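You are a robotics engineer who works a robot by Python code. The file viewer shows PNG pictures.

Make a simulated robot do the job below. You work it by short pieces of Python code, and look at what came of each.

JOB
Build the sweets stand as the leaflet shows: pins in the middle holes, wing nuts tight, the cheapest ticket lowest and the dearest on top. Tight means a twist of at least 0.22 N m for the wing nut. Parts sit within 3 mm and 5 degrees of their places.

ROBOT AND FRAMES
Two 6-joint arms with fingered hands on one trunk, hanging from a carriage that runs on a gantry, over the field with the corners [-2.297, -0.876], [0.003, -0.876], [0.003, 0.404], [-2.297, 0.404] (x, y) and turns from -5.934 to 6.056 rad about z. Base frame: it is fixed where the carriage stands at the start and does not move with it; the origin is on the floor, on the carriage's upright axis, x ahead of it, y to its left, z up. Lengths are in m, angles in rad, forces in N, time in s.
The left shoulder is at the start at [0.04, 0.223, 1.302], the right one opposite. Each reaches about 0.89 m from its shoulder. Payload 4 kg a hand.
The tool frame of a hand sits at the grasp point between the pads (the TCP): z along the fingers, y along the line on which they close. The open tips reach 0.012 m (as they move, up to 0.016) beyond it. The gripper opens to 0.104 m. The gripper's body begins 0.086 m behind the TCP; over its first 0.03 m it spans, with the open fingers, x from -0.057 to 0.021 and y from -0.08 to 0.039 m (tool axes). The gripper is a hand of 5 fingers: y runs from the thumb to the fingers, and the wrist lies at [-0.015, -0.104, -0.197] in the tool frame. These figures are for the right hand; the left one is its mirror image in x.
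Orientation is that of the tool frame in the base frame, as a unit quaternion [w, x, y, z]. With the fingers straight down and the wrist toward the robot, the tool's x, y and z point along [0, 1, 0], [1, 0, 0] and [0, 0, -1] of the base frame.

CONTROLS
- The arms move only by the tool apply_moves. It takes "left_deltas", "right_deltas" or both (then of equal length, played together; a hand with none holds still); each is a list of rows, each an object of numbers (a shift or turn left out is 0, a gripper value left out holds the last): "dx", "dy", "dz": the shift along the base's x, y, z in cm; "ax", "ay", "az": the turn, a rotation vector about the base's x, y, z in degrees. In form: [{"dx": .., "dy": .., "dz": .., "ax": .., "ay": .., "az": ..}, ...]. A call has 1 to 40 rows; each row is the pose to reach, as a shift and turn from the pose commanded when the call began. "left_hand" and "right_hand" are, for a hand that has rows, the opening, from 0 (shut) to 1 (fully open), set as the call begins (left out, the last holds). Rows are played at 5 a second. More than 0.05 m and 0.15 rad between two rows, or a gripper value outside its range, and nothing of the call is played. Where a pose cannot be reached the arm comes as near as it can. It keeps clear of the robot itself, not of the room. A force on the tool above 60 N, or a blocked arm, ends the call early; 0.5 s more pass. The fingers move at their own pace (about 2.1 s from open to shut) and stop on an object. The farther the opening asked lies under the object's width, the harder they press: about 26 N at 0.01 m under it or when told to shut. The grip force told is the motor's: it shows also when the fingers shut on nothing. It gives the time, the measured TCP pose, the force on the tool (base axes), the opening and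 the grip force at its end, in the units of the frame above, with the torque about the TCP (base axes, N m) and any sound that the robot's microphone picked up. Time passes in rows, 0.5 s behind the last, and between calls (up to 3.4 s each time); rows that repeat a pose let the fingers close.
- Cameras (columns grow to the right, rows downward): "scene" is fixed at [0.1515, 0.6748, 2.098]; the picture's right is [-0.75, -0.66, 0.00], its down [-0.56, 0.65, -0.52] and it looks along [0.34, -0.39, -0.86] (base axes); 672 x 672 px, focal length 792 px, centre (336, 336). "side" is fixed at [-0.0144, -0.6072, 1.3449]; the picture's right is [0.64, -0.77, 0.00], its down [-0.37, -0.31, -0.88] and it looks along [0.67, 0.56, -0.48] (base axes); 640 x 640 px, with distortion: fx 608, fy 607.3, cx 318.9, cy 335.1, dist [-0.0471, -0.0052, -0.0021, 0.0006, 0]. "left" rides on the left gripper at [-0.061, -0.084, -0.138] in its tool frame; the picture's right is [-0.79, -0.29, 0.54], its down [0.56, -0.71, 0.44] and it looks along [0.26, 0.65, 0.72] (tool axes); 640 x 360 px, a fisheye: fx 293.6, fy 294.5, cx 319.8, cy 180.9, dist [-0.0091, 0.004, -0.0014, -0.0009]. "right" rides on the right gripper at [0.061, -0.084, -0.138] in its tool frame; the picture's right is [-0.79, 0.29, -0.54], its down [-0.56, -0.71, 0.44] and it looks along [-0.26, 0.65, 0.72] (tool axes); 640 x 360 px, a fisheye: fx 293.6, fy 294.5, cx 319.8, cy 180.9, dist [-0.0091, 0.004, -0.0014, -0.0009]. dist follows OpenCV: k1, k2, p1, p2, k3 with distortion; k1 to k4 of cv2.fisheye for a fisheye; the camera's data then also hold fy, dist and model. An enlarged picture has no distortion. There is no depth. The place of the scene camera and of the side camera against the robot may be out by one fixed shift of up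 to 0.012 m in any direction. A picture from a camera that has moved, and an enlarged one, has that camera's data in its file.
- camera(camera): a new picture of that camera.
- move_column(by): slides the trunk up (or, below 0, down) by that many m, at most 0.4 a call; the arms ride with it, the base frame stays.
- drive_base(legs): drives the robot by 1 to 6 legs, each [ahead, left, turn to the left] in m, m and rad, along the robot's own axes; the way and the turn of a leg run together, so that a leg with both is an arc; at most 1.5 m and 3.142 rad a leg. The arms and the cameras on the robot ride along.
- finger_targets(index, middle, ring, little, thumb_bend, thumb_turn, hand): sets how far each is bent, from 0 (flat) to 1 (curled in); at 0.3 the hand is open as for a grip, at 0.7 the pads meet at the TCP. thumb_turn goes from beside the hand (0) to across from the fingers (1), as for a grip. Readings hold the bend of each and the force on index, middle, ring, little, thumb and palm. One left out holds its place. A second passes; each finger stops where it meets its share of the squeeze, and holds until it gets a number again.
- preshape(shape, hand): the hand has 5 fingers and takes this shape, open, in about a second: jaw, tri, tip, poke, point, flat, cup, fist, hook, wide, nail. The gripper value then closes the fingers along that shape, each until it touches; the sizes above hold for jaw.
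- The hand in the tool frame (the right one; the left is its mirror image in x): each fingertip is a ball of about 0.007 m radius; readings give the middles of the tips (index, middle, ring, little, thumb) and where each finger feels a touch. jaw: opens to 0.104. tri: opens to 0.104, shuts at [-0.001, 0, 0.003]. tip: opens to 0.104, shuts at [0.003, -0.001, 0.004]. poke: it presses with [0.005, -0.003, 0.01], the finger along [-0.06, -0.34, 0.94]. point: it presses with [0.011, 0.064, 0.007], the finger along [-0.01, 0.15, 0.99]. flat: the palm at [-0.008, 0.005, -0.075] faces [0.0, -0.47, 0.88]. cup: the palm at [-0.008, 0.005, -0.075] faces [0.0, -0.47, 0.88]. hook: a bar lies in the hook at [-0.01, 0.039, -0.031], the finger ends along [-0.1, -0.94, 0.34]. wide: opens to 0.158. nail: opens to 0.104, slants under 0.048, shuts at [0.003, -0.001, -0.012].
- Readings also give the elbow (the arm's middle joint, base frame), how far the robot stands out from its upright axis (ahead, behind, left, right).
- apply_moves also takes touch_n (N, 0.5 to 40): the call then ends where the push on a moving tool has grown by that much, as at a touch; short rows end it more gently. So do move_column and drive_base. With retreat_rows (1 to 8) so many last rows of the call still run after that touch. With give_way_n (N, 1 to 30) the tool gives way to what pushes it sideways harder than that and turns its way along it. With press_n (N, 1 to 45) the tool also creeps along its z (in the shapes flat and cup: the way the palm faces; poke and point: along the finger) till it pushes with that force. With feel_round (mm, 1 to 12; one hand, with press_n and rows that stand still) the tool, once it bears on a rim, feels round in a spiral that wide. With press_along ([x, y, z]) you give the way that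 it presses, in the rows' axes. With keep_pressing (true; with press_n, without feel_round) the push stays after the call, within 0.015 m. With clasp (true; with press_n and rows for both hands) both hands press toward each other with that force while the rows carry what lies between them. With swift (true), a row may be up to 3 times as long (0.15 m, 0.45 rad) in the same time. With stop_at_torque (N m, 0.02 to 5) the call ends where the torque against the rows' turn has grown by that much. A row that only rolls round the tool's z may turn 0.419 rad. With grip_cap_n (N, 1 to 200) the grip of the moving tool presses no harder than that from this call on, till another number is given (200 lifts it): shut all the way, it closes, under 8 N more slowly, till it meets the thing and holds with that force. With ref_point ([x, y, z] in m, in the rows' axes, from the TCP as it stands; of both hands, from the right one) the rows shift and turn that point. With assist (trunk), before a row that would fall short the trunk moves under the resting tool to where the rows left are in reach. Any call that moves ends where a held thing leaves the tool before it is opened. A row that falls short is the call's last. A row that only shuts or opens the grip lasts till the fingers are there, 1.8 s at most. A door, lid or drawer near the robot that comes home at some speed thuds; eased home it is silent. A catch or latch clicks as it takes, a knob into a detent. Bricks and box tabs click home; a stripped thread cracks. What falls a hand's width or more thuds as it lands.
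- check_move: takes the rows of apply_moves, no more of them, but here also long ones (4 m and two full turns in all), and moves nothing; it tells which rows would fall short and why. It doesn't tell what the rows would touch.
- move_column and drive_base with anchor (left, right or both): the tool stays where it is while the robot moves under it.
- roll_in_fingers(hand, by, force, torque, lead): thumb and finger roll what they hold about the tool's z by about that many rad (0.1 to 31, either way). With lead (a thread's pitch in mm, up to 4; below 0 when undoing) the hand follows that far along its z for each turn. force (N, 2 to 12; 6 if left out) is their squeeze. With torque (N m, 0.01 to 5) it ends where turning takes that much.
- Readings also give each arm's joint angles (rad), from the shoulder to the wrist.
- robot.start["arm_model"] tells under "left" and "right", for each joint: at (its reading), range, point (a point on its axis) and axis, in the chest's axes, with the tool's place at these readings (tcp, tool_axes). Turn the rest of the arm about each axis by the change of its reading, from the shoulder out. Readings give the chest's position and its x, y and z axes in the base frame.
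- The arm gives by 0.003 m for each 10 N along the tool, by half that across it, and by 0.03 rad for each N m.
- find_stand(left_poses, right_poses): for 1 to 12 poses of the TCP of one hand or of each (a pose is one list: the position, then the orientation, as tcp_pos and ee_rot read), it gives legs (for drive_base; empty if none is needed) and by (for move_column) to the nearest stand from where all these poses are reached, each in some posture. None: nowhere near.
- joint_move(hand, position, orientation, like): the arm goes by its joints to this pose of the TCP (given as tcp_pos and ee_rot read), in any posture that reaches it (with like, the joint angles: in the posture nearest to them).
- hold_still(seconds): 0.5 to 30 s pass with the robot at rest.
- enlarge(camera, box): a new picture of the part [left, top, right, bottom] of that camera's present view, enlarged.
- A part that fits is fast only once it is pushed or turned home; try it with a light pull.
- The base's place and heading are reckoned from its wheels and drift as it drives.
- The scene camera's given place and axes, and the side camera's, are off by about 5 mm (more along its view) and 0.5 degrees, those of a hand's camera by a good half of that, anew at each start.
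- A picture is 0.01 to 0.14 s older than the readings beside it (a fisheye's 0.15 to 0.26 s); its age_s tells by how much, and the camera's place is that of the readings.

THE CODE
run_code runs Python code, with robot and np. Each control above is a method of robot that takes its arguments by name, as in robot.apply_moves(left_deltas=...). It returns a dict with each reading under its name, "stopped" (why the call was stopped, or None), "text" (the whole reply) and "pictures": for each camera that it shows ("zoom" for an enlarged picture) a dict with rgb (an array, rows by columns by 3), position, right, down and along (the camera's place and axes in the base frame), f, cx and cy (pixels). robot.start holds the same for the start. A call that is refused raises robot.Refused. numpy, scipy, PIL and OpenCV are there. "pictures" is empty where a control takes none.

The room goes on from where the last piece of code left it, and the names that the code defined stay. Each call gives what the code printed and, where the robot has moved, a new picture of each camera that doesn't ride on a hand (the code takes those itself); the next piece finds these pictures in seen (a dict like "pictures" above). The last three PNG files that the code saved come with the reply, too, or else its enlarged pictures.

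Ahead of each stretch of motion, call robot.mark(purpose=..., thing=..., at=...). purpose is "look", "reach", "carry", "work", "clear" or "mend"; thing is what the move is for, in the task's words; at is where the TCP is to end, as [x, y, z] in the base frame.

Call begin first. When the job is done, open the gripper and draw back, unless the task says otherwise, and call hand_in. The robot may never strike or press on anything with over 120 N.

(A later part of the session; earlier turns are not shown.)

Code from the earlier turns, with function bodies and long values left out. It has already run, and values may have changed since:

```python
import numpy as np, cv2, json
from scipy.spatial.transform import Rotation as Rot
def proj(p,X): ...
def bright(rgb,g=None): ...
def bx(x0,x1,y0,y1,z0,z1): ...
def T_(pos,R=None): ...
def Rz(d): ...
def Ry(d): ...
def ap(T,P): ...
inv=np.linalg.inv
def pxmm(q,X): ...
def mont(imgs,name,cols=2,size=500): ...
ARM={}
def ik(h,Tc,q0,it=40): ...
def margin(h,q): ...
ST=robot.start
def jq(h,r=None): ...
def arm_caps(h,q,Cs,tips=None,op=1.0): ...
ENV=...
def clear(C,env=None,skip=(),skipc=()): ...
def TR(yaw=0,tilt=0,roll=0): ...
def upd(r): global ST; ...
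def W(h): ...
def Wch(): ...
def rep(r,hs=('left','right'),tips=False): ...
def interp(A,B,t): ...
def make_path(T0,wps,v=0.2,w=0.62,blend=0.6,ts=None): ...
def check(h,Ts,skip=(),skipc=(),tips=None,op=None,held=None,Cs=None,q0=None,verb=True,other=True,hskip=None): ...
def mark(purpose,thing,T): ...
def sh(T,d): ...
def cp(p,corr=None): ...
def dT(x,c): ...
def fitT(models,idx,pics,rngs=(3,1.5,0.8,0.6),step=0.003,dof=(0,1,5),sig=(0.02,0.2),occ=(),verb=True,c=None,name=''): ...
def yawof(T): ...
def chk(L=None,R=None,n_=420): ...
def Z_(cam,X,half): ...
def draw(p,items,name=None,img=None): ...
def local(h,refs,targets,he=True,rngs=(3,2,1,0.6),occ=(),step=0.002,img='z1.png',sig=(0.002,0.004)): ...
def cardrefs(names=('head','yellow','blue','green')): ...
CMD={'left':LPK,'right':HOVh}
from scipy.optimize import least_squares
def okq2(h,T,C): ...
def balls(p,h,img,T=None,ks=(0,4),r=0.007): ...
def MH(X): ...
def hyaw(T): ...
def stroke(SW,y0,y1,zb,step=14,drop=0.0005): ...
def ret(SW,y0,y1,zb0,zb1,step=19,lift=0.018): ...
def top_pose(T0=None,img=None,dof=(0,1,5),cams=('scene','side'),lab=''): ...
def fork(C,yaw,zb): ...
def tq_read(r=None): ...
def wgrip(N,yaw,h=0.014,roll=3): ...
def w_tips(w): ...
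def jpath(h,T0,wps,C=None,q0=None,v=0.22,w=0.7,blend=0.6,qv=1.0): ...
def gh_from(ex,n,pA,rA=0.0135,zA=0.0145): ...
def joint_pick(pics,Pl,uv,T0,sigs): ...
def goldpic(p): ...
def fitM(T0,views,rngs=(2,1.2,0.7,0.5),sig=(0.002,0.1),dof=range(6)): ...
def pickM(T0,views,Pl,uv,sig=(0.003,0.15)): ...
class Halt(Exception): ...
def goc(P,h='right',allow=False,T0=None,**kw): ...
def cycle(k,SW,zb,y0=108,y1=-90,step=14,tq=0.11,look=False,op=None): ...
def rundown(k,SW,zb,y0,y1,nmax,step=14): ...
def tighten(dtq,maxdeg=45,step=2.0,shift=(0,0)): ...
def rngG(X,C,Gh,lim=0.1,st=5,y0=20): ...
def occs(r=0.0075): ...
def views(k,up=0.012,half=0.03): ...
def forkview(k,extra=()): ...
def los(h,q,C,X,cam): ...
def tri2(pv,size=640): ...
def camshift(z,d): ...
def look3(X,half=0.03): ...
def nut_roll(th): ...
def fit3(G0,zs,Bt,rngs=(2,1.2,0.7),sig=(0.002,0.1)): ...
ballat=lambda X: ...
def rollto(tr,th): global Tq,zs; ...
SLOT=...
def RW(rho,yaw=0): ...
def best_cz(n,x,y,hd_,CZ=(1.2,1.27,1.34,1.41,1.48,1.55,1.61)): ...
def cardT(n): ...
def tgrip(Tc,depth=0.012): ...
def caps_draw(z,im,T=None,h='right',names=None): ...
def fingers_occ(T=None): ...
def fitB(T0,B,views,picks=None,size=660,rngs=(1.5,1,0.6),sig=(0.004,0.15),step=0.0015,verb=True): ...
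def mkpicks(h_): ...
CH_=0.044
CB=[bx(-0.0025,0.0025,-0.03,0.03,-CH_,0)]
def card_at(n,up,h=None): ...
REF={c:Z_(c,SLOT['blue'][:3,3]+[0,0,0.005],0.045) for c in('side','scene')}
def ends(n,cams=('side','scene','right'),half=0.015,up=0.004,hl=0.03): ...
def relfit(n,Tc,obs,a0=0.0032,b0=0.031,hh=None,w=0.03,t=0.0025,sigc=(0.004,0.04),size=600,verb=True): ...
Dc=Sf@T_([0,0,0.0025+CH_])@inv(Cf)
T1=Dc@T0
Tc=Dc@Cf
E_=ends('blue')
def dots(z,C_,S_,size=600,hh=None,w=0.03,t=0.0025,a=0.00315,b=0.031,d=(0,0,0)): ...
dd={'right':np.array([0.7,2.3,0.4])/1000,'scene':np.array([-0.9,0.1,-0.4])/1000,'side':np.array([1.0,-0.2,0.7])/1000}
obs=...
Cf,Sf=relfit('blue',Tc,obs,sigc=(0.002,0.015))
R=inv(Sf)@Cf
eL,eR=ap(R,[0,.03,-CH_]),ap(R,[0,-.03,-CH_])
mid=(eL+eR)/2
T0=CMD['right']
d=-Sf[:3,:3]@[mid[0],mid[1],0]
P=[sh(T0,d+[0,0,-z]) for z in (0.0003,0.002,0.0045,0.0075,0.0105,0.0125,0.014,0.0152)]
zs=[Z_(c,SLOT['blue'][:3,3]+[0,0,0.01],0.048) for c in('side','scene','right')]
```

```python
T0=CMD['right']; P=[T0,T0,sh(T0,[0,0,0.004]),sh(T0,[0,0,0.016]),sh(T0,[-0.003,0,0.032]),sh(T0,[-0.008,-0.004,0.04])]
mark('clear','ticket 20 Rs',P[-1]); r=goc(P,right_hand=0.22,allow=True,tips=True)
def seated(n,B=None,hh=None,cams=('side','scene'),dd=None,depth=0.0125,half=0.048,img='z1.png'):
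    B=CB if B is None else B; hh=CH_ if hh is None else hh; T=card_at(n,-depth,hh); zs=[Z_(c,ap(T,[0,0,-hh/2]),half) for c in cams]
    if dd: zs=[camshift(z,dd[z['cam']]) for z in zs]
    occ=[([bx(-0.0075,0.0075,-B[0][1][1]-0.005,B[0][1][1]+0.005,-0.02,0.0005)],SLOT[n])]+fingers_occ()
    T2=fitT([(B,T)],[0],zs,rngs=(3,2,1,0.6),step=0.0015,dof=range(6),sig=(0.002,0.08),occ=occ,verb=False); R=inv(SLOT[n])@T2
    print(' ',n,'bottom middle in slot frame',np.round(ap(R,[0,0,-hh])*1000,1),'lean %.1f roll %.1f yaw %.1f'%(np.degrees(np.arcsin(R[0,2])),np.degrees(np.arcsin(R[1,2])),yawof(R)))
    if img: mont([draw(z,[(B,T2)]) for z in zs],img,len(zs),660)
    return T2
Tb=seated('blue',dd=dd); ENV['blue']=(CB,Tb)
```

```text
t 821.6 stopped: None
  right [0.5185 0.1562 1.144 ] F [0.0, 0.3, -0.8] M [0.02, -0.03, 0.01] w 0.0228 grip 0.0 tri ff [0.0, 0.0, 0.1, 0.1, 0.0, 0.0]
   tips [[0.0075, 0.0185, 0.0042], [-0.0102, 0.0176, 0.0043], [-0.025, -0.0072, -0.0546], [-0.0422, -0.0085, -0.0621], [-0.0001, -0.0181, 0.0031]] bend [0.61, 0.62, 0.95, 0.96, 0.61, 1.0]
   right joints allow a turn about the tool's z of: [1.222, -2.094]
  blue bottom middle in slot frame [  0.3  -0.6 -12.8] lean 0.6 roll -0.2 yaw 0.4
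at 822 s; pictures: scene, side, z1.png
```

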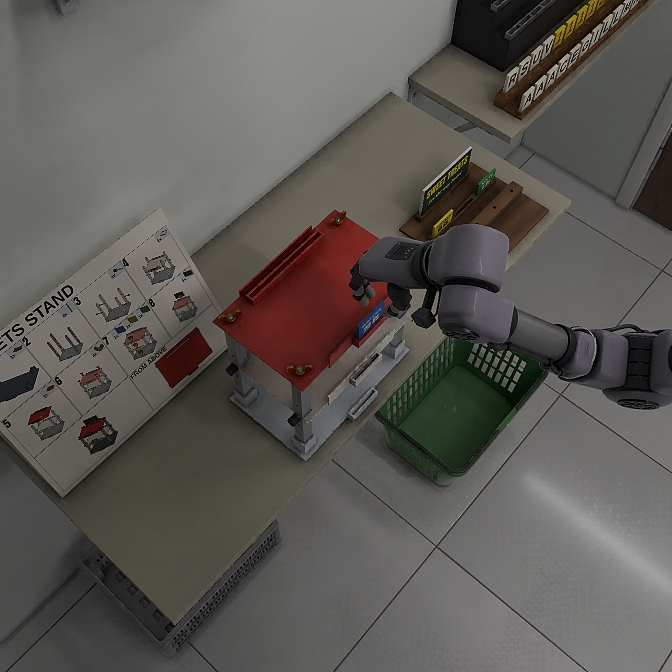

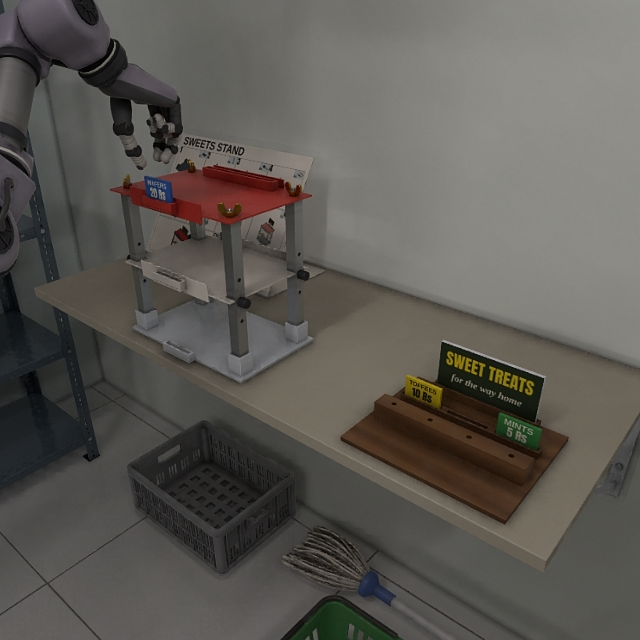

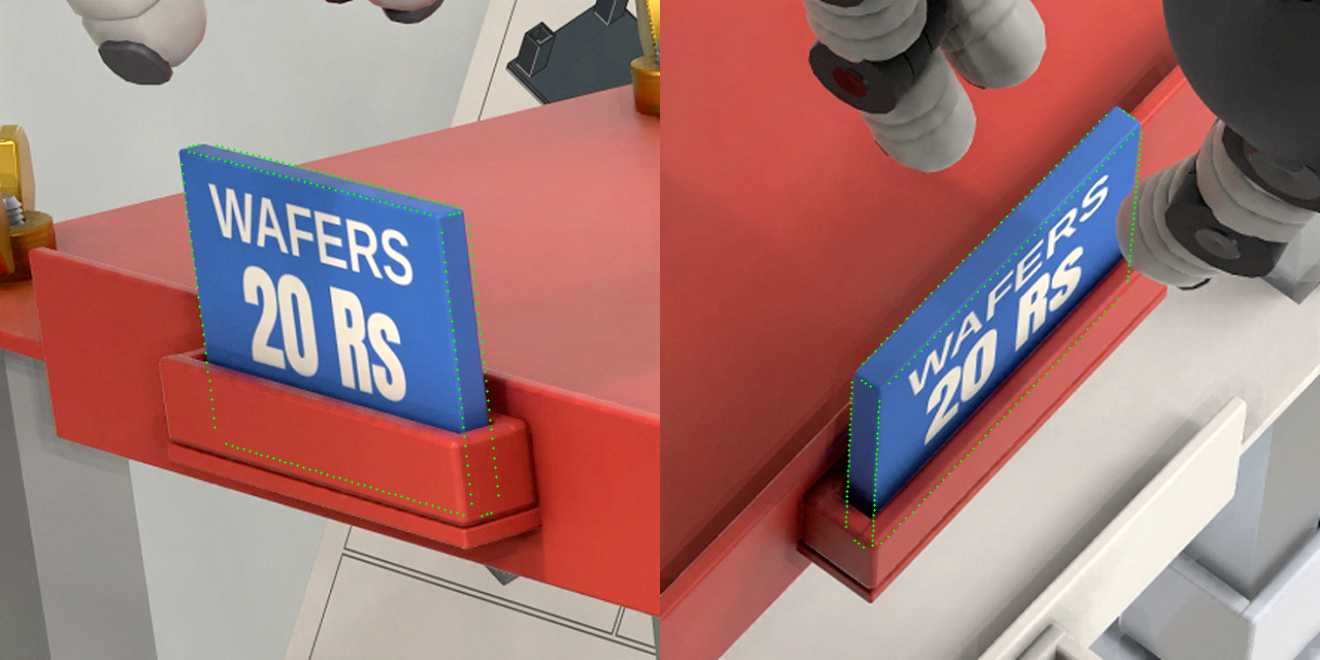

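```python
def wpose(Tc,I,Th,rho=35,depth=0.011):
    I,Th=np.array(I),np.array(Th); R=RW(rho); a=R@(I-Th); a/=np.linalg.norm(a); b=-Tc[:3,1]; v=np.cross(a,b)
    R=Rot.from_rotvec(v/np.linalg.norm(v)*np.arcsin(np.linalg.norm(v))).as_matrix()@R
    return T_(ap(Tc,[0,0,-depth])-R@((I+Th)/2),R)
I0,Th0=(0.0087,0.0355,0.0078),(0.0012,-0.0355,0.0055)
def wtips(w): return [[0.009,0.007+w/2,0.007],[-0.01,-0.004,-0.047],[-0.026,-0.007,-0.055],[-0.042,-0.01,-0.062],[0.001,-0.007-w/2,0.005]]
Gg=wpose(cardT('green'),I0,Th0); print(Gg)
for cz in(1.17,1.19,1.21,1.23):
    C=sh(Wch(),[0,0,cz-Wch()[2,3]]); m,qg=okq2('right',Gg,C)
    Gd=wpose(card_at('green',-0.0125),I0,Th0); md=[round(okq2('right',T,C)[0],2) for T in(Gd,sh(Gd,[0,0,0.02]),sh(Gd,[-0.025,-0.04,0.035]))]
    print(cz,round(m,2),qg,None if qg is None else clear(arm_caps('right',qg,C,wtips(0.075)),skip=('green',)),md)
dz=1.20-Wch()[2,3]; C1=sh(Wch(),[0,0,dz]); m,qg=okq2('right',Gg,C1)
Hg=sh(Gg,[-0.004,0,0.042-dz]); qh,ok=ik('right',inv(Wch())@Hg,qg,60); T0=CMD['right']
for via in([T_([0.54,0.07,1.16],Rz(0)@Ry(-10)@TR(-20))],[T_([0.56,0.05,1.16],Ry(-12)@TR(-20)),T_([0.63,-0.17,1.15],Ry(-28)@TR(-55))]):
    try:
        P=jpath('right',T0,via+[(Hg,qh)],v=0.25,w=0.7); check('right',P,tips=wtips(0.09)); print(np.round([np.r_[T[:3,3],T[2,2]] for T in P[::2]],3)); chk(R=P)
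    except AssertionError as e: print('fail',e)
```

```text
[[ 0.8136 -0.1048  0.5719  0.6541]
 [-0.1053 -0.9939 -0.0324 -0.3985]
 [ 0.5718 -0.0338 -0.8197  0.8428]
 [ 0.      0.      0.      1.    ]]
1.17 0.04 [-1.1106  1.7528  1.0526  1.0238 -0.5853  2.904 ] (0.0151, 'rack', 'f2') [np.float64(0.15), np.float64(0.12), np.float64(0.05)]
1.19 0.51 [ 0.0278  1.1304  0.8596  0.3664 -0.9644  2.2447] (0.0151, 'rack', 'f2') [np.float64(0.18), np.float64(0.15), np.float64(0.08)]
1.21 0.42 [ 0.1098  1.0706  0.7708  0.2934 -0.9196  2.2097] (0.0151, 'rack', 'f2') [np.float64(0.22), np.float64(0.18), np.float64(0.12)]
1.23 0.31 [ 0.198   1.0157  0.6613  0.2199 -0.859   2.1778] (0.0151, 'rack', 'f2') [np.float64(0.26), np.float64(0.22), np.float64(0.16)]
  right 18 rows; margin 0.37 maxdq 0.14 clear (0.0112, 'nutP--', 't4', 6) self (0.336, 'upper', 'upper', 0) held (9,) q [-0.21  1.28  1.02  0.55 -0.99  2.38]
[[ 0.52   0.151  1.143 -0.997]
 [ 0.528  0.118  1.147 -0.995]
 [ 0.547  0.066  1.14  -0.99 ]
 [ 0.577  0.001  1.1   -0.99 ]
 [ 0.601 -0.083  1.065 -0.985]
 [ 0.619 -0.174  1.056 -0.97 ]
 [ 0.633 -0.263  1.071 -0.938]
 [ 0.644 -0.345  1.106 -0.882]
 [ 0.649 -0.391  1.137 -0.83 ]]
  check_move: every row is in reach
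fail [ 0.63 -0.17  1.15]
at 822 s; pictures: scene, side
```

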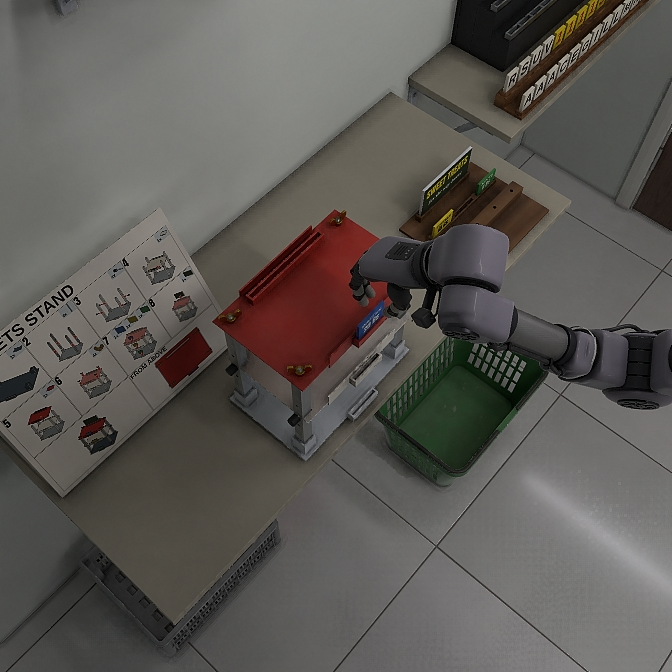

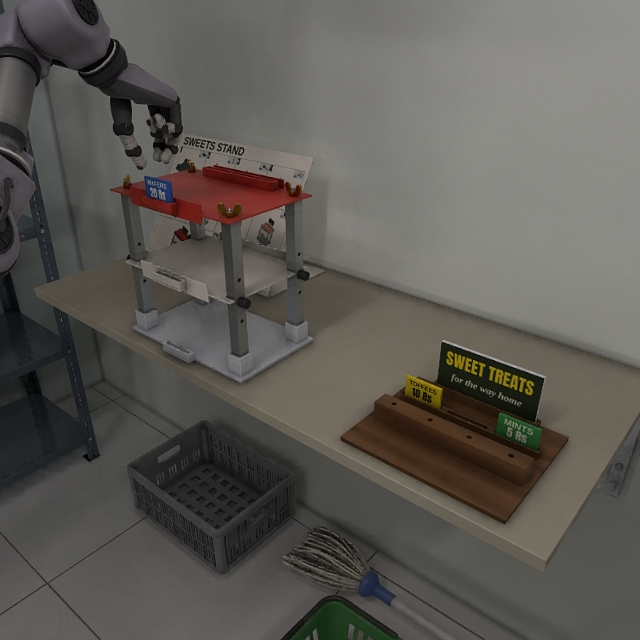

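```python
print(W('right'),CMD['right'],Wch(),jq('right'))
print({k:v for k,v in ST.items() if k not in('text','pictures')})
print(I0,Th0,Gg,Hg,qh,dz)
a=robot.camera(camera='scene')['pictures']['scene']; b=robot.camera(camera='side')['pictures']['side']
from PIL import Image
Image.fromarray(np.hstack([a['rgb'][:640],b['rgb']])).save('z1.png')
```

```text
[[-0.0784  0.9944  0.071   0.5185]
 [ 0.9969  0.0779  0.0096  0.1562]
 [ 0.004   0.0715 -0.9974  1.144 ]
 [ 0.      0.      0.      1.    ]] [[-0.0766  0.9943  0.0742  0.5188]
 [ 0.9971  0.0765  0.0053  0.1564]
 [-0.0004  0.0743 -0.9972  1.1424]
 [ 0.      0.      0.      1.    ]] [[ 0.8082 -0.5889 -0.0006 -0.1404]
 [ 0.5889  0.8082 -0.0014  0.1794]
 [ 0.0013  0.0007  1.      1.4581]
 [ 0.      0.      0.      1.    ]] [ 0.26   0.312  1.977 -0.059 -1.623  0.546]
{'stopped': None, 't': 821.6, 'left_tcp_pos': [-0.0054, 0.6478, 1.0394], 'left_ee_rot': [0.081, 0.443, 0.88, 0.152], 'left_force': [0.5, 0.3, 0.2], 'left_wrist_torque': [-0.01, -0.01, 0.01], 'left_width': 0.0306, 'left_grip_force': 0.1, 'left_shape': 'tri', 'left_bend': [0.6, 0.59, 0.95, 0.96, 0.58, 1.0], 'left_finger forces': [0.0, 0.0, 0.1, 0.0, 0.0, 0.0], 'left_fingertips': [[-0.0074, 0.0202, 0.0036], [0.0099, 0.0212, 0.0041], [0.0267, -0.0074, -0.0564], [0.042, -0.0098, -0.0618], [0.0001, -0.0221, 0.0033]], 'left_joint angles': [-0.471, 0.187, 0.0, 2.271, 0.033, -0.806, 0.169], 'left_elbow': [-0.3803, 0.3575, 1.1425], 'right_tcp_pos': [0.5157, 0.1539, 1.1447], 'right_ee_rot': [0.023, 0.677, 0.735, 0.027], 'right_force': [0.0, 0.3, -0.8], 'right_wrist_torque': [0.02, -0.03, 0.01], 'right_width': 0.0228, 'right_grip_force': 0.0, 'right_shape': 'tri', 'right_bend': [0.61, 0.62, 0.95, 0.96, 0.61, 1.0], 'right_finger forces': [0.0, 0.0, 0.1, 0.1, 0.0, 0.0], 'right_fingertips':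 [[0.0075, 0.0185, 0.0042], [-0.0102, 0.0176, 0.0043], [-0.025, -0.0072, -0.0546], [-0.0422, -0.0085, -0.0621], [-0.0001, -0.0181, 0.0031]], 'right_joint angles': [0.26, 0.312, 0.0, 1.977, -0.059, -1.623, 0.546], 'right_elbow': [0.1743, 0.0015, 1.1497], "right joints allow a turn about the tool's z of": [1.222, -2.094], 'trunk travel left (down, up)': [-0.631, 0.169], 'robot x, y, heading': [-0.1431, 0.1758, 0.637], 'stands out': [0.564, 0.148, 0.363, 0.469], 'chest position': [-0.1432, 0.175, 1.4592], 'chest axes': [[0.806, 0.5919, 0.0001], [-0.5919, 0.806, 0.0], [0.0, -0.0001, 1.0]]}
(0.0087, 0.0355, 0.0078) (0.0012, -0.0355, 0.0055) [[ 0.8136 -0.1048  0.5719  0.6541]
 [-0.1053 -0.9939 -0.0324 -0.3985]
 [ 0.5718 -0.0338 -0.8197  0.8428]
 [ 0.      0.      0.      1.    ]] [[ 0.8136 -0.1048  0.5719  0.6501]
 [-0.1053 -0.9939 -0.0324 -0.3985]
 [ 0.5718 -0.0338 -0.8197  1.1429]
 [ 0.      0.      0.      1.    ]] [-0.2084  1.2844  1.0166  0.5466 -0.9905  2.3775] -0.25813441762122546
at 822 s; pictures: z1.png
```

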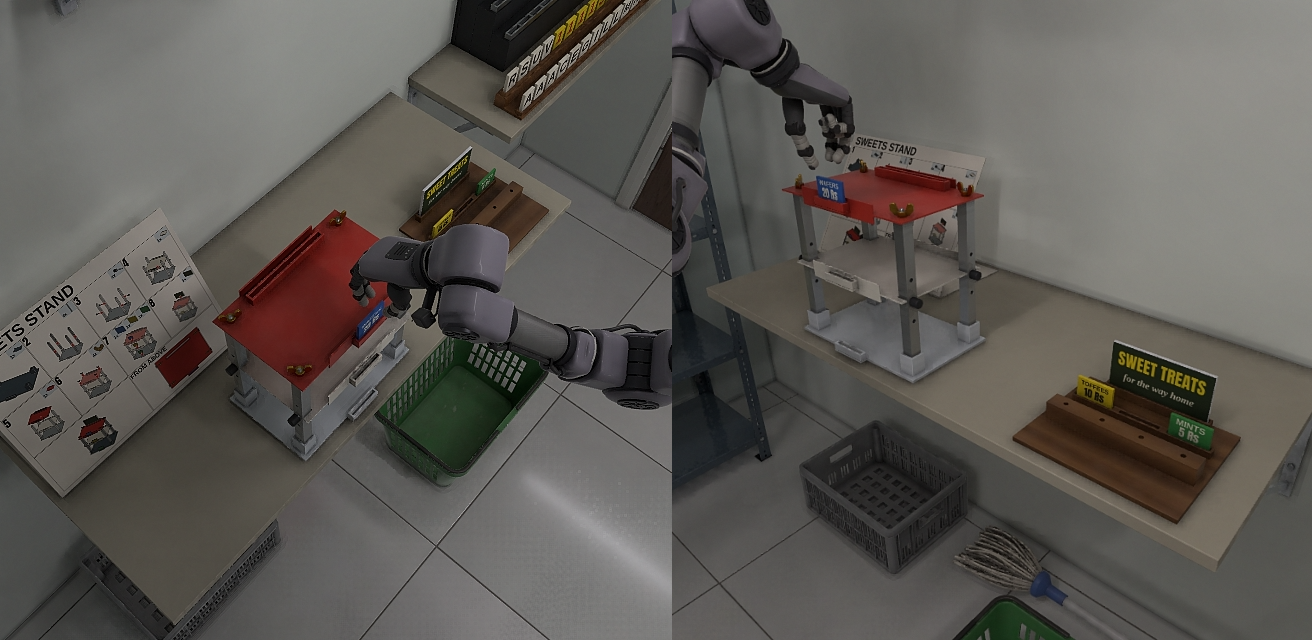

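```python
czg=1.215; dz=czg-Wch()[2,3]
Hg=sh(Gg,[-0.004,0,0.042-dz]); qh,ok=ik('right',inv(Wch())@Hg,qh,80); print(ok,qh,margin('right',qh))
for via in ([0.54,0.07,1.175],[0.53,0.06,1.18],[0.55,0.05,1.185]):
    P=jpath('right',CMD['right'],[T_(via,Ry(-10)@TR(-20)),(Hg,qh)],v=0.25,w=0.7)
    check('right',P,tips=wtips(0.075)); chk(R=P)
    print(np.round([p[:3,3] for p in P],3).tolist())
```

```text
True [-0.1159  1.2155  0.9637  0.4689 -0.9872  2.3264] 0.6137339796295205
  right 17 rows; margin 0.34 maxdq 0.15 clear (0.0045, 'nutP--', 't4', 6) self (0.336, 'upper', 'upper', 0) held (9,) q [-0.12  1.22  0.96  0.47 -0.99  2.33]
  check_move: every row is in reach
[[0.52, 0.15, 1.144], [0.524, 0.136, 1.148], [0.529, 0.114, 1.155], [0.539, 0.087, 1.159], [0.553, 0.06, 1.151], [0.57, 0.029, 1.132], [0.589, -0.008, 1.107], [0.604, -0.051, 1.086], [0.616, -0.097, 1.071], [0.626, -0.145, 1.064], [0.634, -0.193, 1.062], [0.641, -0.241, 1.067], [0.645, -0.288, 1.078], [0.648, -0.334, 1.094], [0.65, -0.368, 1.111], [0.65, -0.39, 1.123], [0.65, -0.399, 1.128]]
  right 17 rows; margin 0.32 maxdq 0.15 clear (0.0152, 'nutP--', 't4', 6) self (0.336, 'upper', 'upper', 0) held (9,) q [-0.12  1.22  0.96  0.47 -0.99  2.33]
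  check_move: every row is in reach
[[0.52, 0.15, 1.144], [0.522, 0.133, 1.148], [0.525, 0.109, 1.156], [0.531, 0.08, 1.162], [0.544, 0.052, 1.156], [0.563, 0.022, 1.139], [0.583, -0.014, 1.114], [0.6, -0.055, 1.093], [0.614, -0.1, 1.078], [0.625, -0.147, 1.07], [0.634, -0.195, 1.068], [0.641, -0.242, 1.073], [0.646, -0.288, 1.082], [0.649, -0.334, 1.097], [0.65, -0.368, 1.112], [0.65, -0.39, 1.123], [0.65, -0.399, 1.128]]
  right 17 rows; margin 0.35 maxdq 0.15 clear (0.0207, 'nutP--', 't4', 6) self (0.336, 'upper', 'upper', 0) held (9,) q [-0.12  1.22  0.96  0.47 -0.99  2.33]
  check_move: every row is in reach
[[0.521, 0.149, 1.144], [0.526, 0.132, 1.148], [0.534, 0.106, 1.157], [0.545, 0.074, 1.165], [0.56, 0.044, 1.161], [0.578, 0.012, 1.146], [0.596, -0.024, 1.122], [0.611, -0.065, 1.102], [0.623, -0.109, 1.088], [0.633, -0.154, 1.08], [0.64, -0.2, 1.077], [0.645, -0.246, 1.08], [0.648, -0.291, 1.088], [0.65, -0.335, 1.101], [0.651, -0.369, 1.114], [0.65, -0.39, 1.124], [0.65, -0.399, 1.128]]
at 822 s; pictures: scene, side
```

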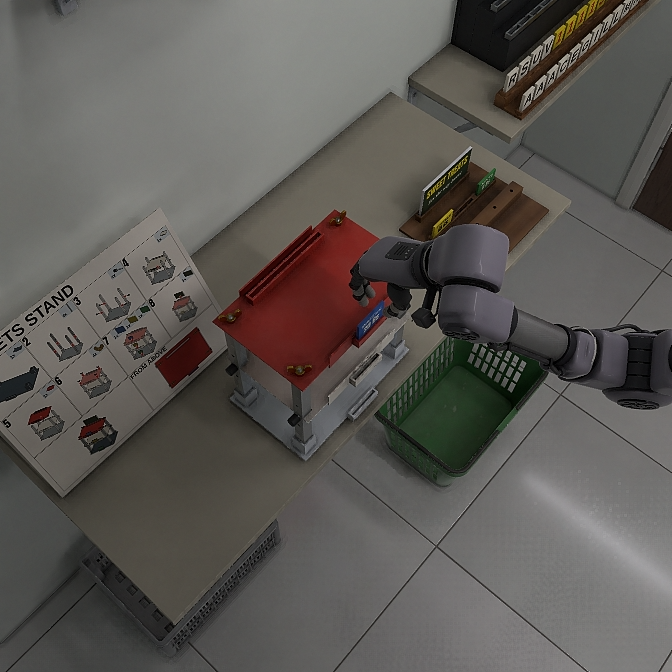

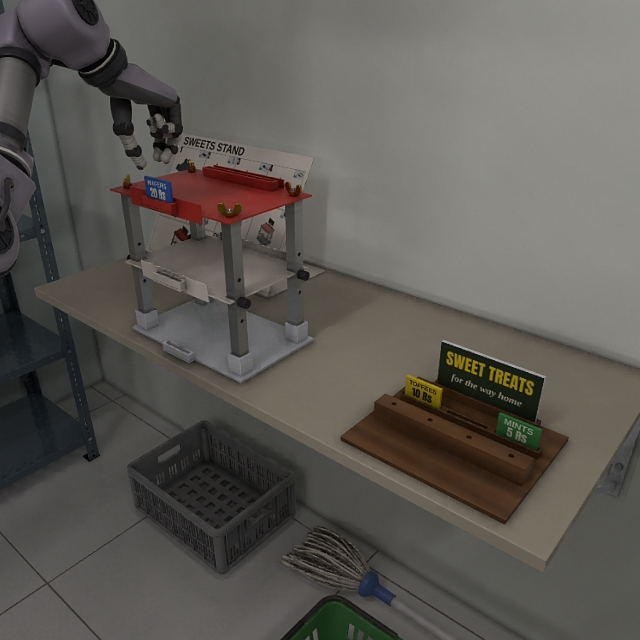

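```python
P=jpath('right',CMD['right'],[T_([0.55,0.04,1.195],Ry(-10)@TR(-20)),(Hg,qh)],v=0.25,w=0.7)
check('right',P,tips=wtips(0.075)); assert chk(R=P)
mark('reach','green ticket (5 Rs)',sh(Hg,[0,0,dz]))
r=upd(robot.preshape(shape='tip',hand='right')); rep(r,['right'],True)
r=goc(P,tips=True,right_hand=0.74)
r=upd(robot.move_column(by=float(dz))); rep(r,['right'],True); CMD['right']=W('right'); print(Wch()[:3,3],CMD['right'],sh(Hg,[0,0,dz]))
```

```text
right 17 rows; margin 0.34 maxdq 0.16 clear (0.0346, 'nutP--', 't4', 6) self (0.336, 'upper', 'upper', 0) held (9,) q [-0.12  1.22  0.96  0.47 -0.99  2.33]
  check_move: every row is in reach
t 822.5 stopped: None
  right [0.5182 0.156  1.1438] F [-0.8, 0.2, 0.6] M [-0.01, 0.01, 0.05] w 0.0988 grip 0.1 tip ff [0.0, 0.0, 0.1, 0.0, 0.0, 0.0]
   tips [[0.0111, 0.0567, 0.0039], [-0.0096, -0.0022, -0.0453], [-0.025, -0.0072, -0.0546], [-0.0422, -0.0085, -0.0621], [0.0003, -0.0579, 0.0022]] bend [0.31, 0.92, 0.95, 0.96, 0.33, 0.98]
t 826.4 stopped: None
  right [ 0.6501 -0.3997  1.1304] F [-0.2, -0.7, -0.2] M [-0.02, 0.03, -0.03] w 0.0787 grip 0.1 tip ff [0.0, 0.0, 0.0, 0.1, 0.0, 0.1]
   tips [[0.0108, 0.0447, 0.005], [-0.0102, -0.005, -0.0473], [-0.025, -0.0072, -0.0546], [-0.0425, -0.0099, -0.0615], [-0.0003, -0.0475, 0.0035]] bend [0.41, 0.93, 0.95, 0.96, 0.4, 0.99]
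   right joints allow a turn about the tool's z of: [0.524, -0.349]
t 830.0 stopped: None
  right [ 0.6484 -0.399   0.8867] F [-0.4, -0.2, 0.2] M [-0.02, -0.01, 0.0] w 0.0787 grip 0.0 tip ff [0.0, 0.0, 0.0, 0.1, 0.0, 0.0]
   tips [[0.0108, 0.0447, 0.005], [-0.0102, -0.005, -0.0473], [-0.025, -0.0072, -0.0546], [-0.0425, -0.0099, -0.0615], [-0.0003, -0.0475, 0.0035]] bend [0.41, 0.93, 0.95, 0.96, 0.4, 0.99]
[-0.1403  0.1794  1.2175] [[ 0.815  -0.1041  0.5701  0.6484]
 [-0.1054 -0.994  -0.0308 -0.399 ]
 [ 0.5699 -0.0349 -0.821   0.8867]
 [ 0.      0.      0.      1.    ]] [[ 0.8136 -0.1048  0.5719  0.6501]
 [-0.1053 -0.9939 -0.0324 -0.3985]
 [ 0.5718 -0.0338 -0.8197  0.8848]
 [ 0.      0.      0.      1.    ]]
at 830 s; pictures: scene, side
```

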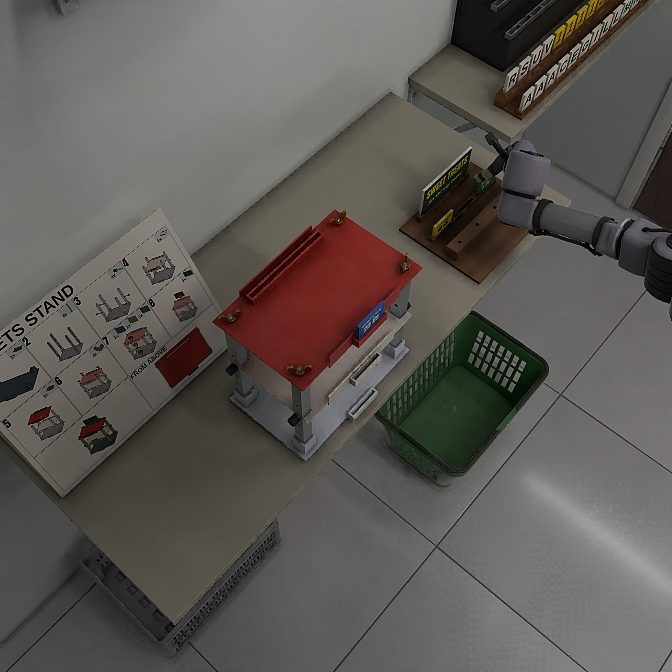

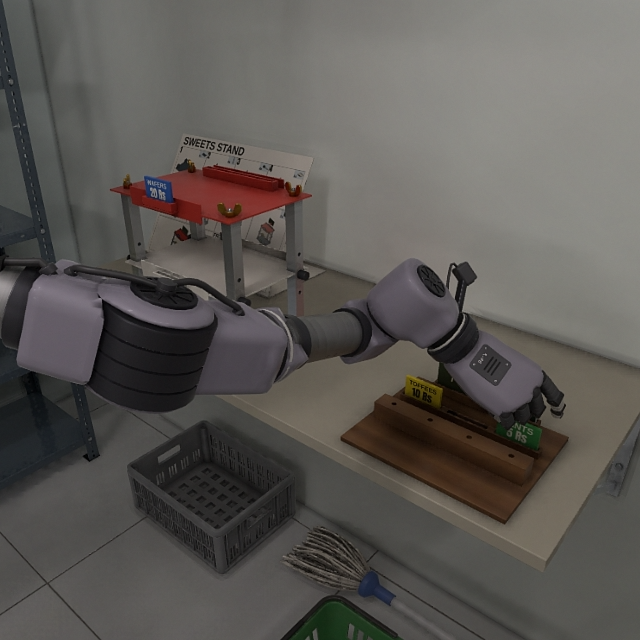

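```python
Tg=cardT('green')
c=robot.camera(camera='right')['pictures']['right']; Image.fromarray(bright(c['rgb'])).resize((1280,720)).save('z2.png')
D=local('right',cardrefs(('head','yellow','green')),[(ap(Tg,[0,0,-0.01]),0.05),(ap(cardT('head'),[0,-0.04,-0.02]),0.07)],occ=fingers_occ())
print(D, ap(D,Tg[:3,3])-Tg[:3,3])
zs=[Z_(c,ap(Tg,[0,0,0.02]),0.07) for c in('right','scene','side')]
mont([balls(z,'right',draw(z,[(CB,(D if z['cam']=='right' else np.eye(4))@Tg)])) for z in zs],'z3.png',3,600)
```

```text
locate right d mm [0.13 0.46 0.78] deg [ 0.01 -0.64  0.37] n 182 med 0.01
[[ 0.9999  0.0064  0.0111 -0.0096]
 [-0.0065  1.      0.0001  0.0034]
 [-0.0111 -0.0002  0.9999  0.0062]
 [ 0.      0.      0.      1.    ]] [-0.0028 -0.0007 -0.0011]
at 830 s; pictures: z2.png, z1.png, z3.png
```

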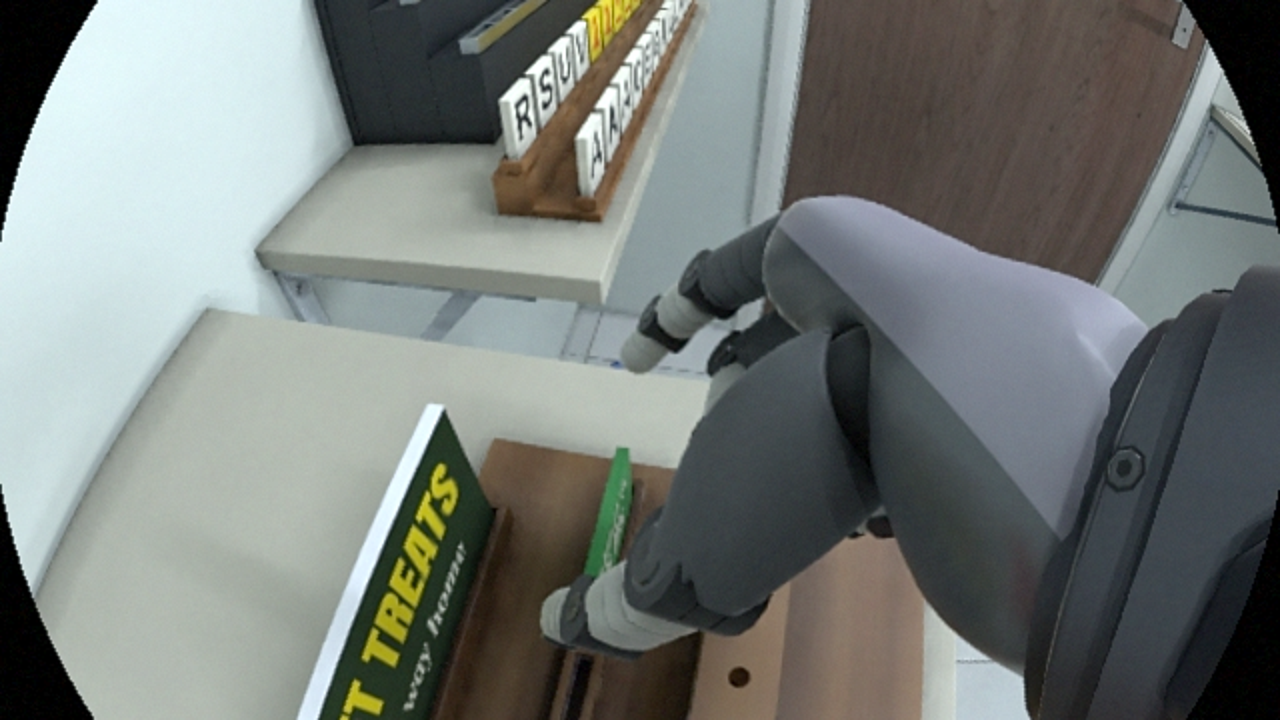

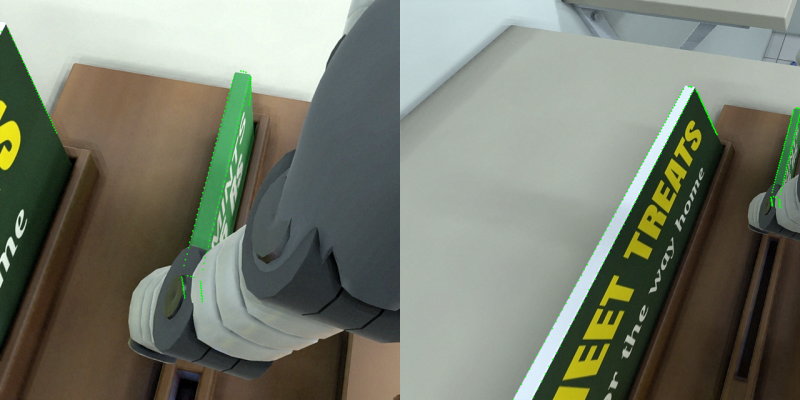

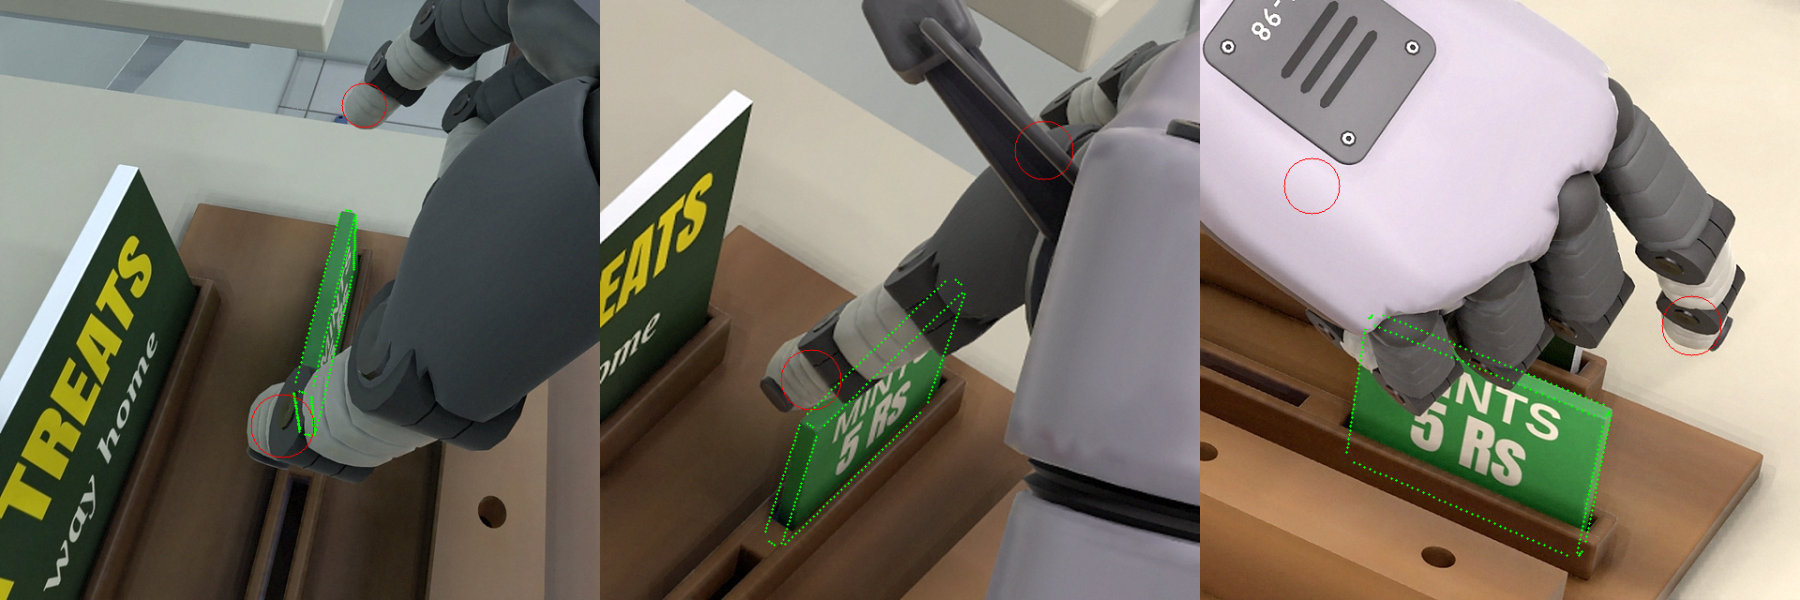

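```python
I1=(0.0100,0.0350,0.0058); Th1=(0.0002,-0.0370,0.0045)
Dg=D.copy(); Gg=wpose(Dg@Tg,I1,Th1); print(Gg)
P=make_path(CMD['right'],[sh(Gg,[0,0,0.018]),Gg],v=0.05,w=0.3,blend=0.4)
check('right',P,tips=wtips(0.071),skip=('green',)); assert chk(R=P)
mark('reach','green ticket (5 Rs)',Gg)
r=goc(P,tips=True,right_hand=0.67,T0=W('right'))
zs=[Z_(c,ap(Tg,[0,0,-0.008]),0.05) for c in('right','scene','side')]
mont([balls(z,'right',draw(z,[(CB,(Dg if z['cam']=='right' else np.eye(4))@Tg)])) for z in zs],'z3.png',3,600)
print(np.round(ap(inv(Dg@Tg)@W('right'),np.array(ST['right_fingertips'])[[0,4]])*1000,1))
```

```text
[[ 0.8099 -0.1274  0.5725  0.6519]
 [-0.1402 -0.9899 -0.0219 -0.4001]
 [ 0.5695 -0.0625 -0.8196  0.8403]
 [ 0.      0.      0.      1.    ]]
  right 7 rows; margin 0.37 maxdq 0.07 clear (0.0118, 'rack', 'f2', 6) self (0.336, 'upper', 'upper', 0) held (9,) q [ 0.15  1.05  0.72  0.3  -0.91  2.2 ]
  check_move: every row is in reach
t 831.7 stopped: None
  right [ 0.6529 -0.3982  0.8396] F [-0.3, 0.3, -0.4] M [-0.03, -0.02, 0.02] w 0.071 grip 0.1 tip ff [0.0, 0.0, 0.0, 0.0, 0.0, 0.1]
   tips [[0.0092, 0.0413, 0.0043], [-0.0102, -0.005, -0.0473], [-0.025, -0.0072, -0.0546], [-0.0413, -0.0095, -0.0621], [0.0011, -0.0425, 0.0021]] bend [0.44, 0.93, 0.95, 0.96, 0.42, 0.99]
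   right joints allow a turn about the tool's z of: [0.175, -0.873]
[[ -1.2 -40.5 -11.2]
 [  1.1  43.7  -8.9]]
at 832 s; pictures: scene, side, z3.png
```

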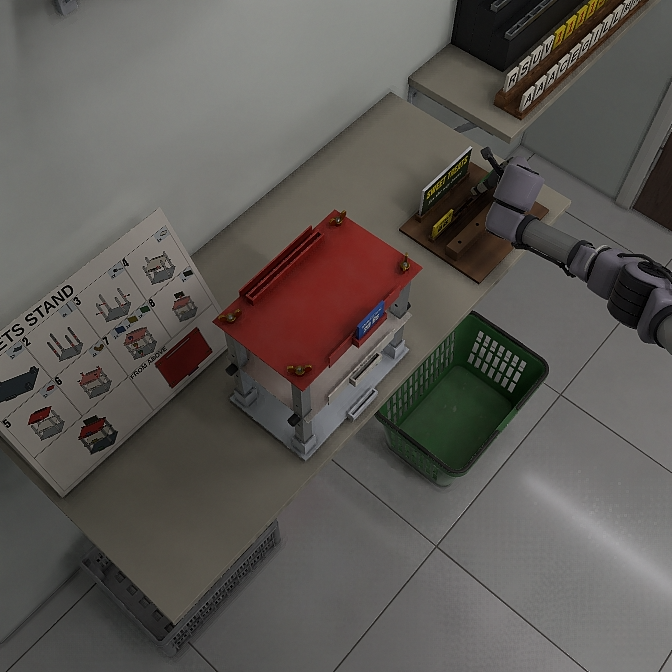

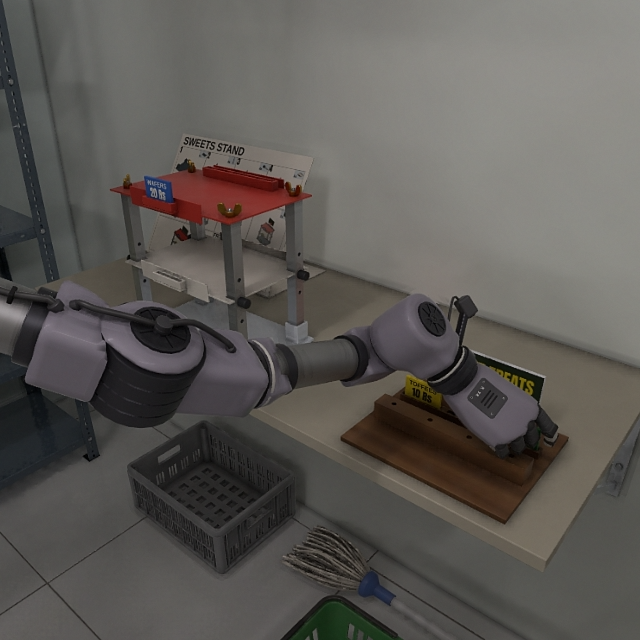

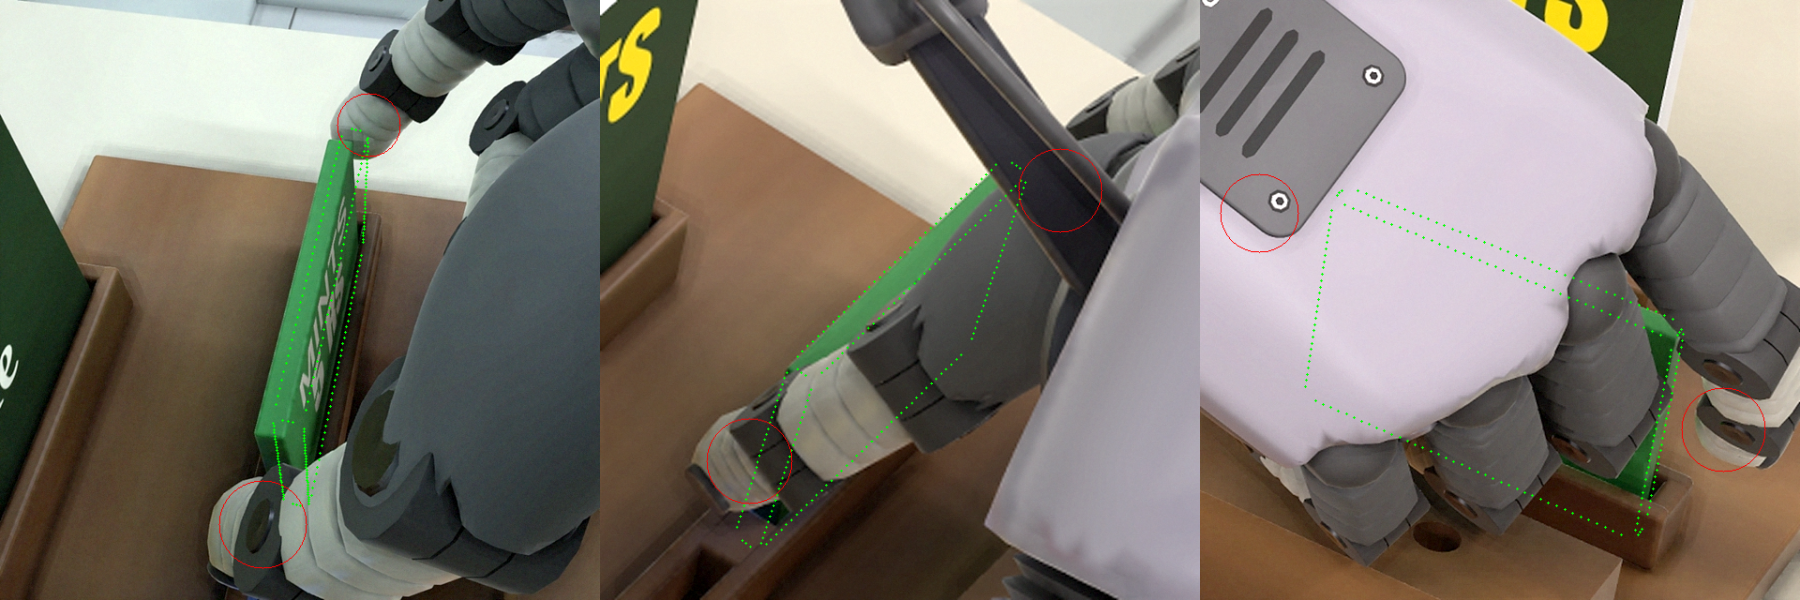

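```python
D=local('right',cardrefs(('head','green')),[(ap(Tg,[0,0,-0.01]),0.05),(ap(cardT('head'),[0,-0.05,-0.02]),0.05)],occ=fingers_occ(),rngs=(4,3,2,1,0.6),sig=(0.003,0.006))
print(ap(D,Tg[:3,3])-Tg[:3,3])
tp=ap(W('right'),np.array(ST['right_fingertips'])[[0,4]])
zi=Z_('right',tp[0],0.018); zt=Z_('right',tp[1],0.022)
mont([balls(z,'right',draw(z,[(CB,D@Tg)])) for z in (zi,zt)],'z3.png',2,700)
print(np.round(ap(inv(D@Tg),tp)*1000,1), 'cam in card frame',np.round(ap(inv(D@Tg),cp(zi)['position'])*1000,1))
```

```text
locate right d mm [-1.84 -1.65  0.47] deg [-0.07 -0.73  0.23] n 174 med 0.01
[-0.0003  0.0017 -0.0009]
[[ -3.7 -42.9 -11.3]
 [ -1.2  41.2  -9. ]] cam in card frame [-20.3  80.1 143.4]
at 832 s; pictures: z1.png, z3.png
```

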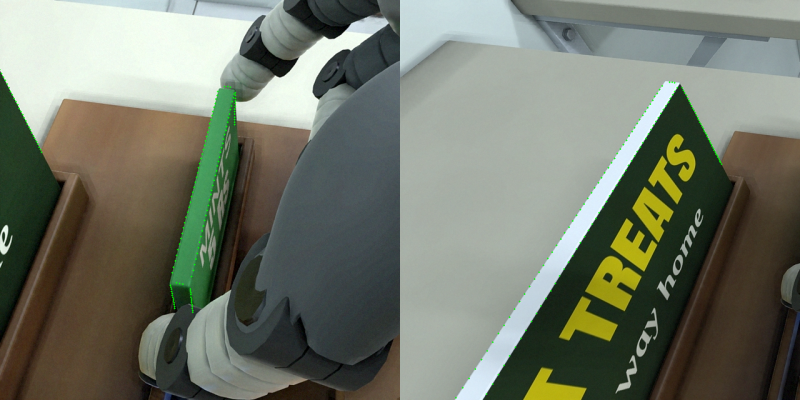

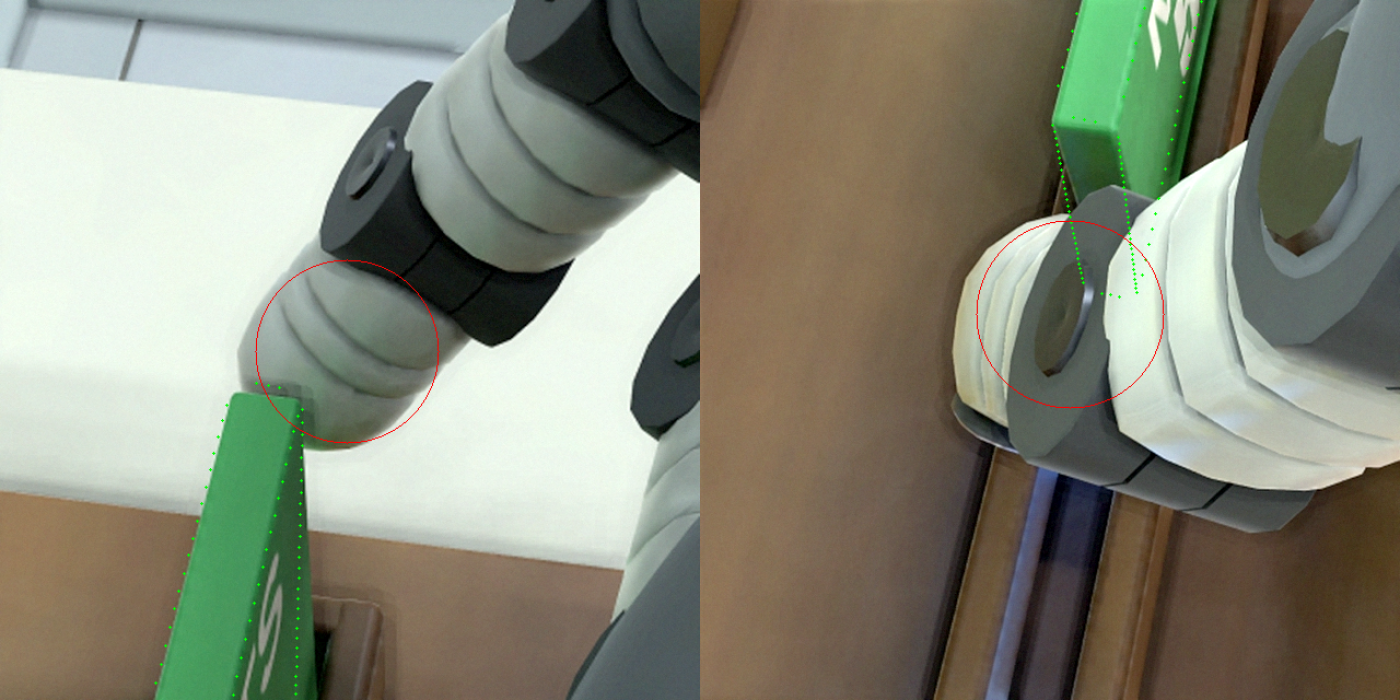

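```python
Dg=D.copy(); c_=ap(CMD['right'],(np.array(I1)+np.array(Th1))/2)
G2=sh(T_(c_,Rz(1.4))@T_(-c_)@CMD['right'],[0.0011,0.0005,0])
r=goc([interp(CMD['right'],G2,0.6),G2],tips=True,right_hand=0.61)
D=local('right',cardrefs(('head','green')),[(ap(Tg,[0,0,-0.01]),0.05),(ap(cardT('head'),[0,-0.05,-0.02]),0.05)],occ=fingers_occ(),rngs=(4,3,2,1,0.6),sig=(0.003,0.006),img=None)
print(ap(D,Tg[:3,3])-Tg[:3,3])
tp=ap(W('right'),np.array(ST['right_fingertips'])[[0,4]])
zi=Z_('right',tp[0],0.018); zt=Z_('right',tp[1],0.022)
mont([balls(z,'right',draw(z,[(CB,D@Tg)])) for z in (zi,zt)],'z3.png',2,700)
print(np.round(ap(inv(D@Tg),tp)*1000,1))
```

```text
t 832.6 stopped: None
  right [ 0.6538 -0.3986  0.8398] F [0.3, 0.6, -0.5] M [0.01, 0.02, -0.02] w 0.0636 grip 0.0 tip ff [0.1, 0.1, 0.0, 0.0, 0.0, 0.0]
   tips [[0.0088, 0.0368, 0.0034], [-0.0102, -0.005, -0.0473], [-0.025, -0.0072, -0.0546], [-0.0413, -0.0095, -0.0621], [0.0, -0.0388, 0.0033]] bend [0.47, 0.93, 0.95, 0.96, 0.44, 1.0]
   right joints allow a turn about the tool's z of: [0.175, -0.698]
  locate right d mm [ 1.05 -0.75 -1.84] deg [-0.12 -0.98  0.26] n 174 med 0.01
[-0.0038  0.0009  0.0012]
[[  1.3 -37.9 -12.6]
 [  1.5  38.2 -13. ]]
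at 833 s; pictures: scene, side, z3.png
```

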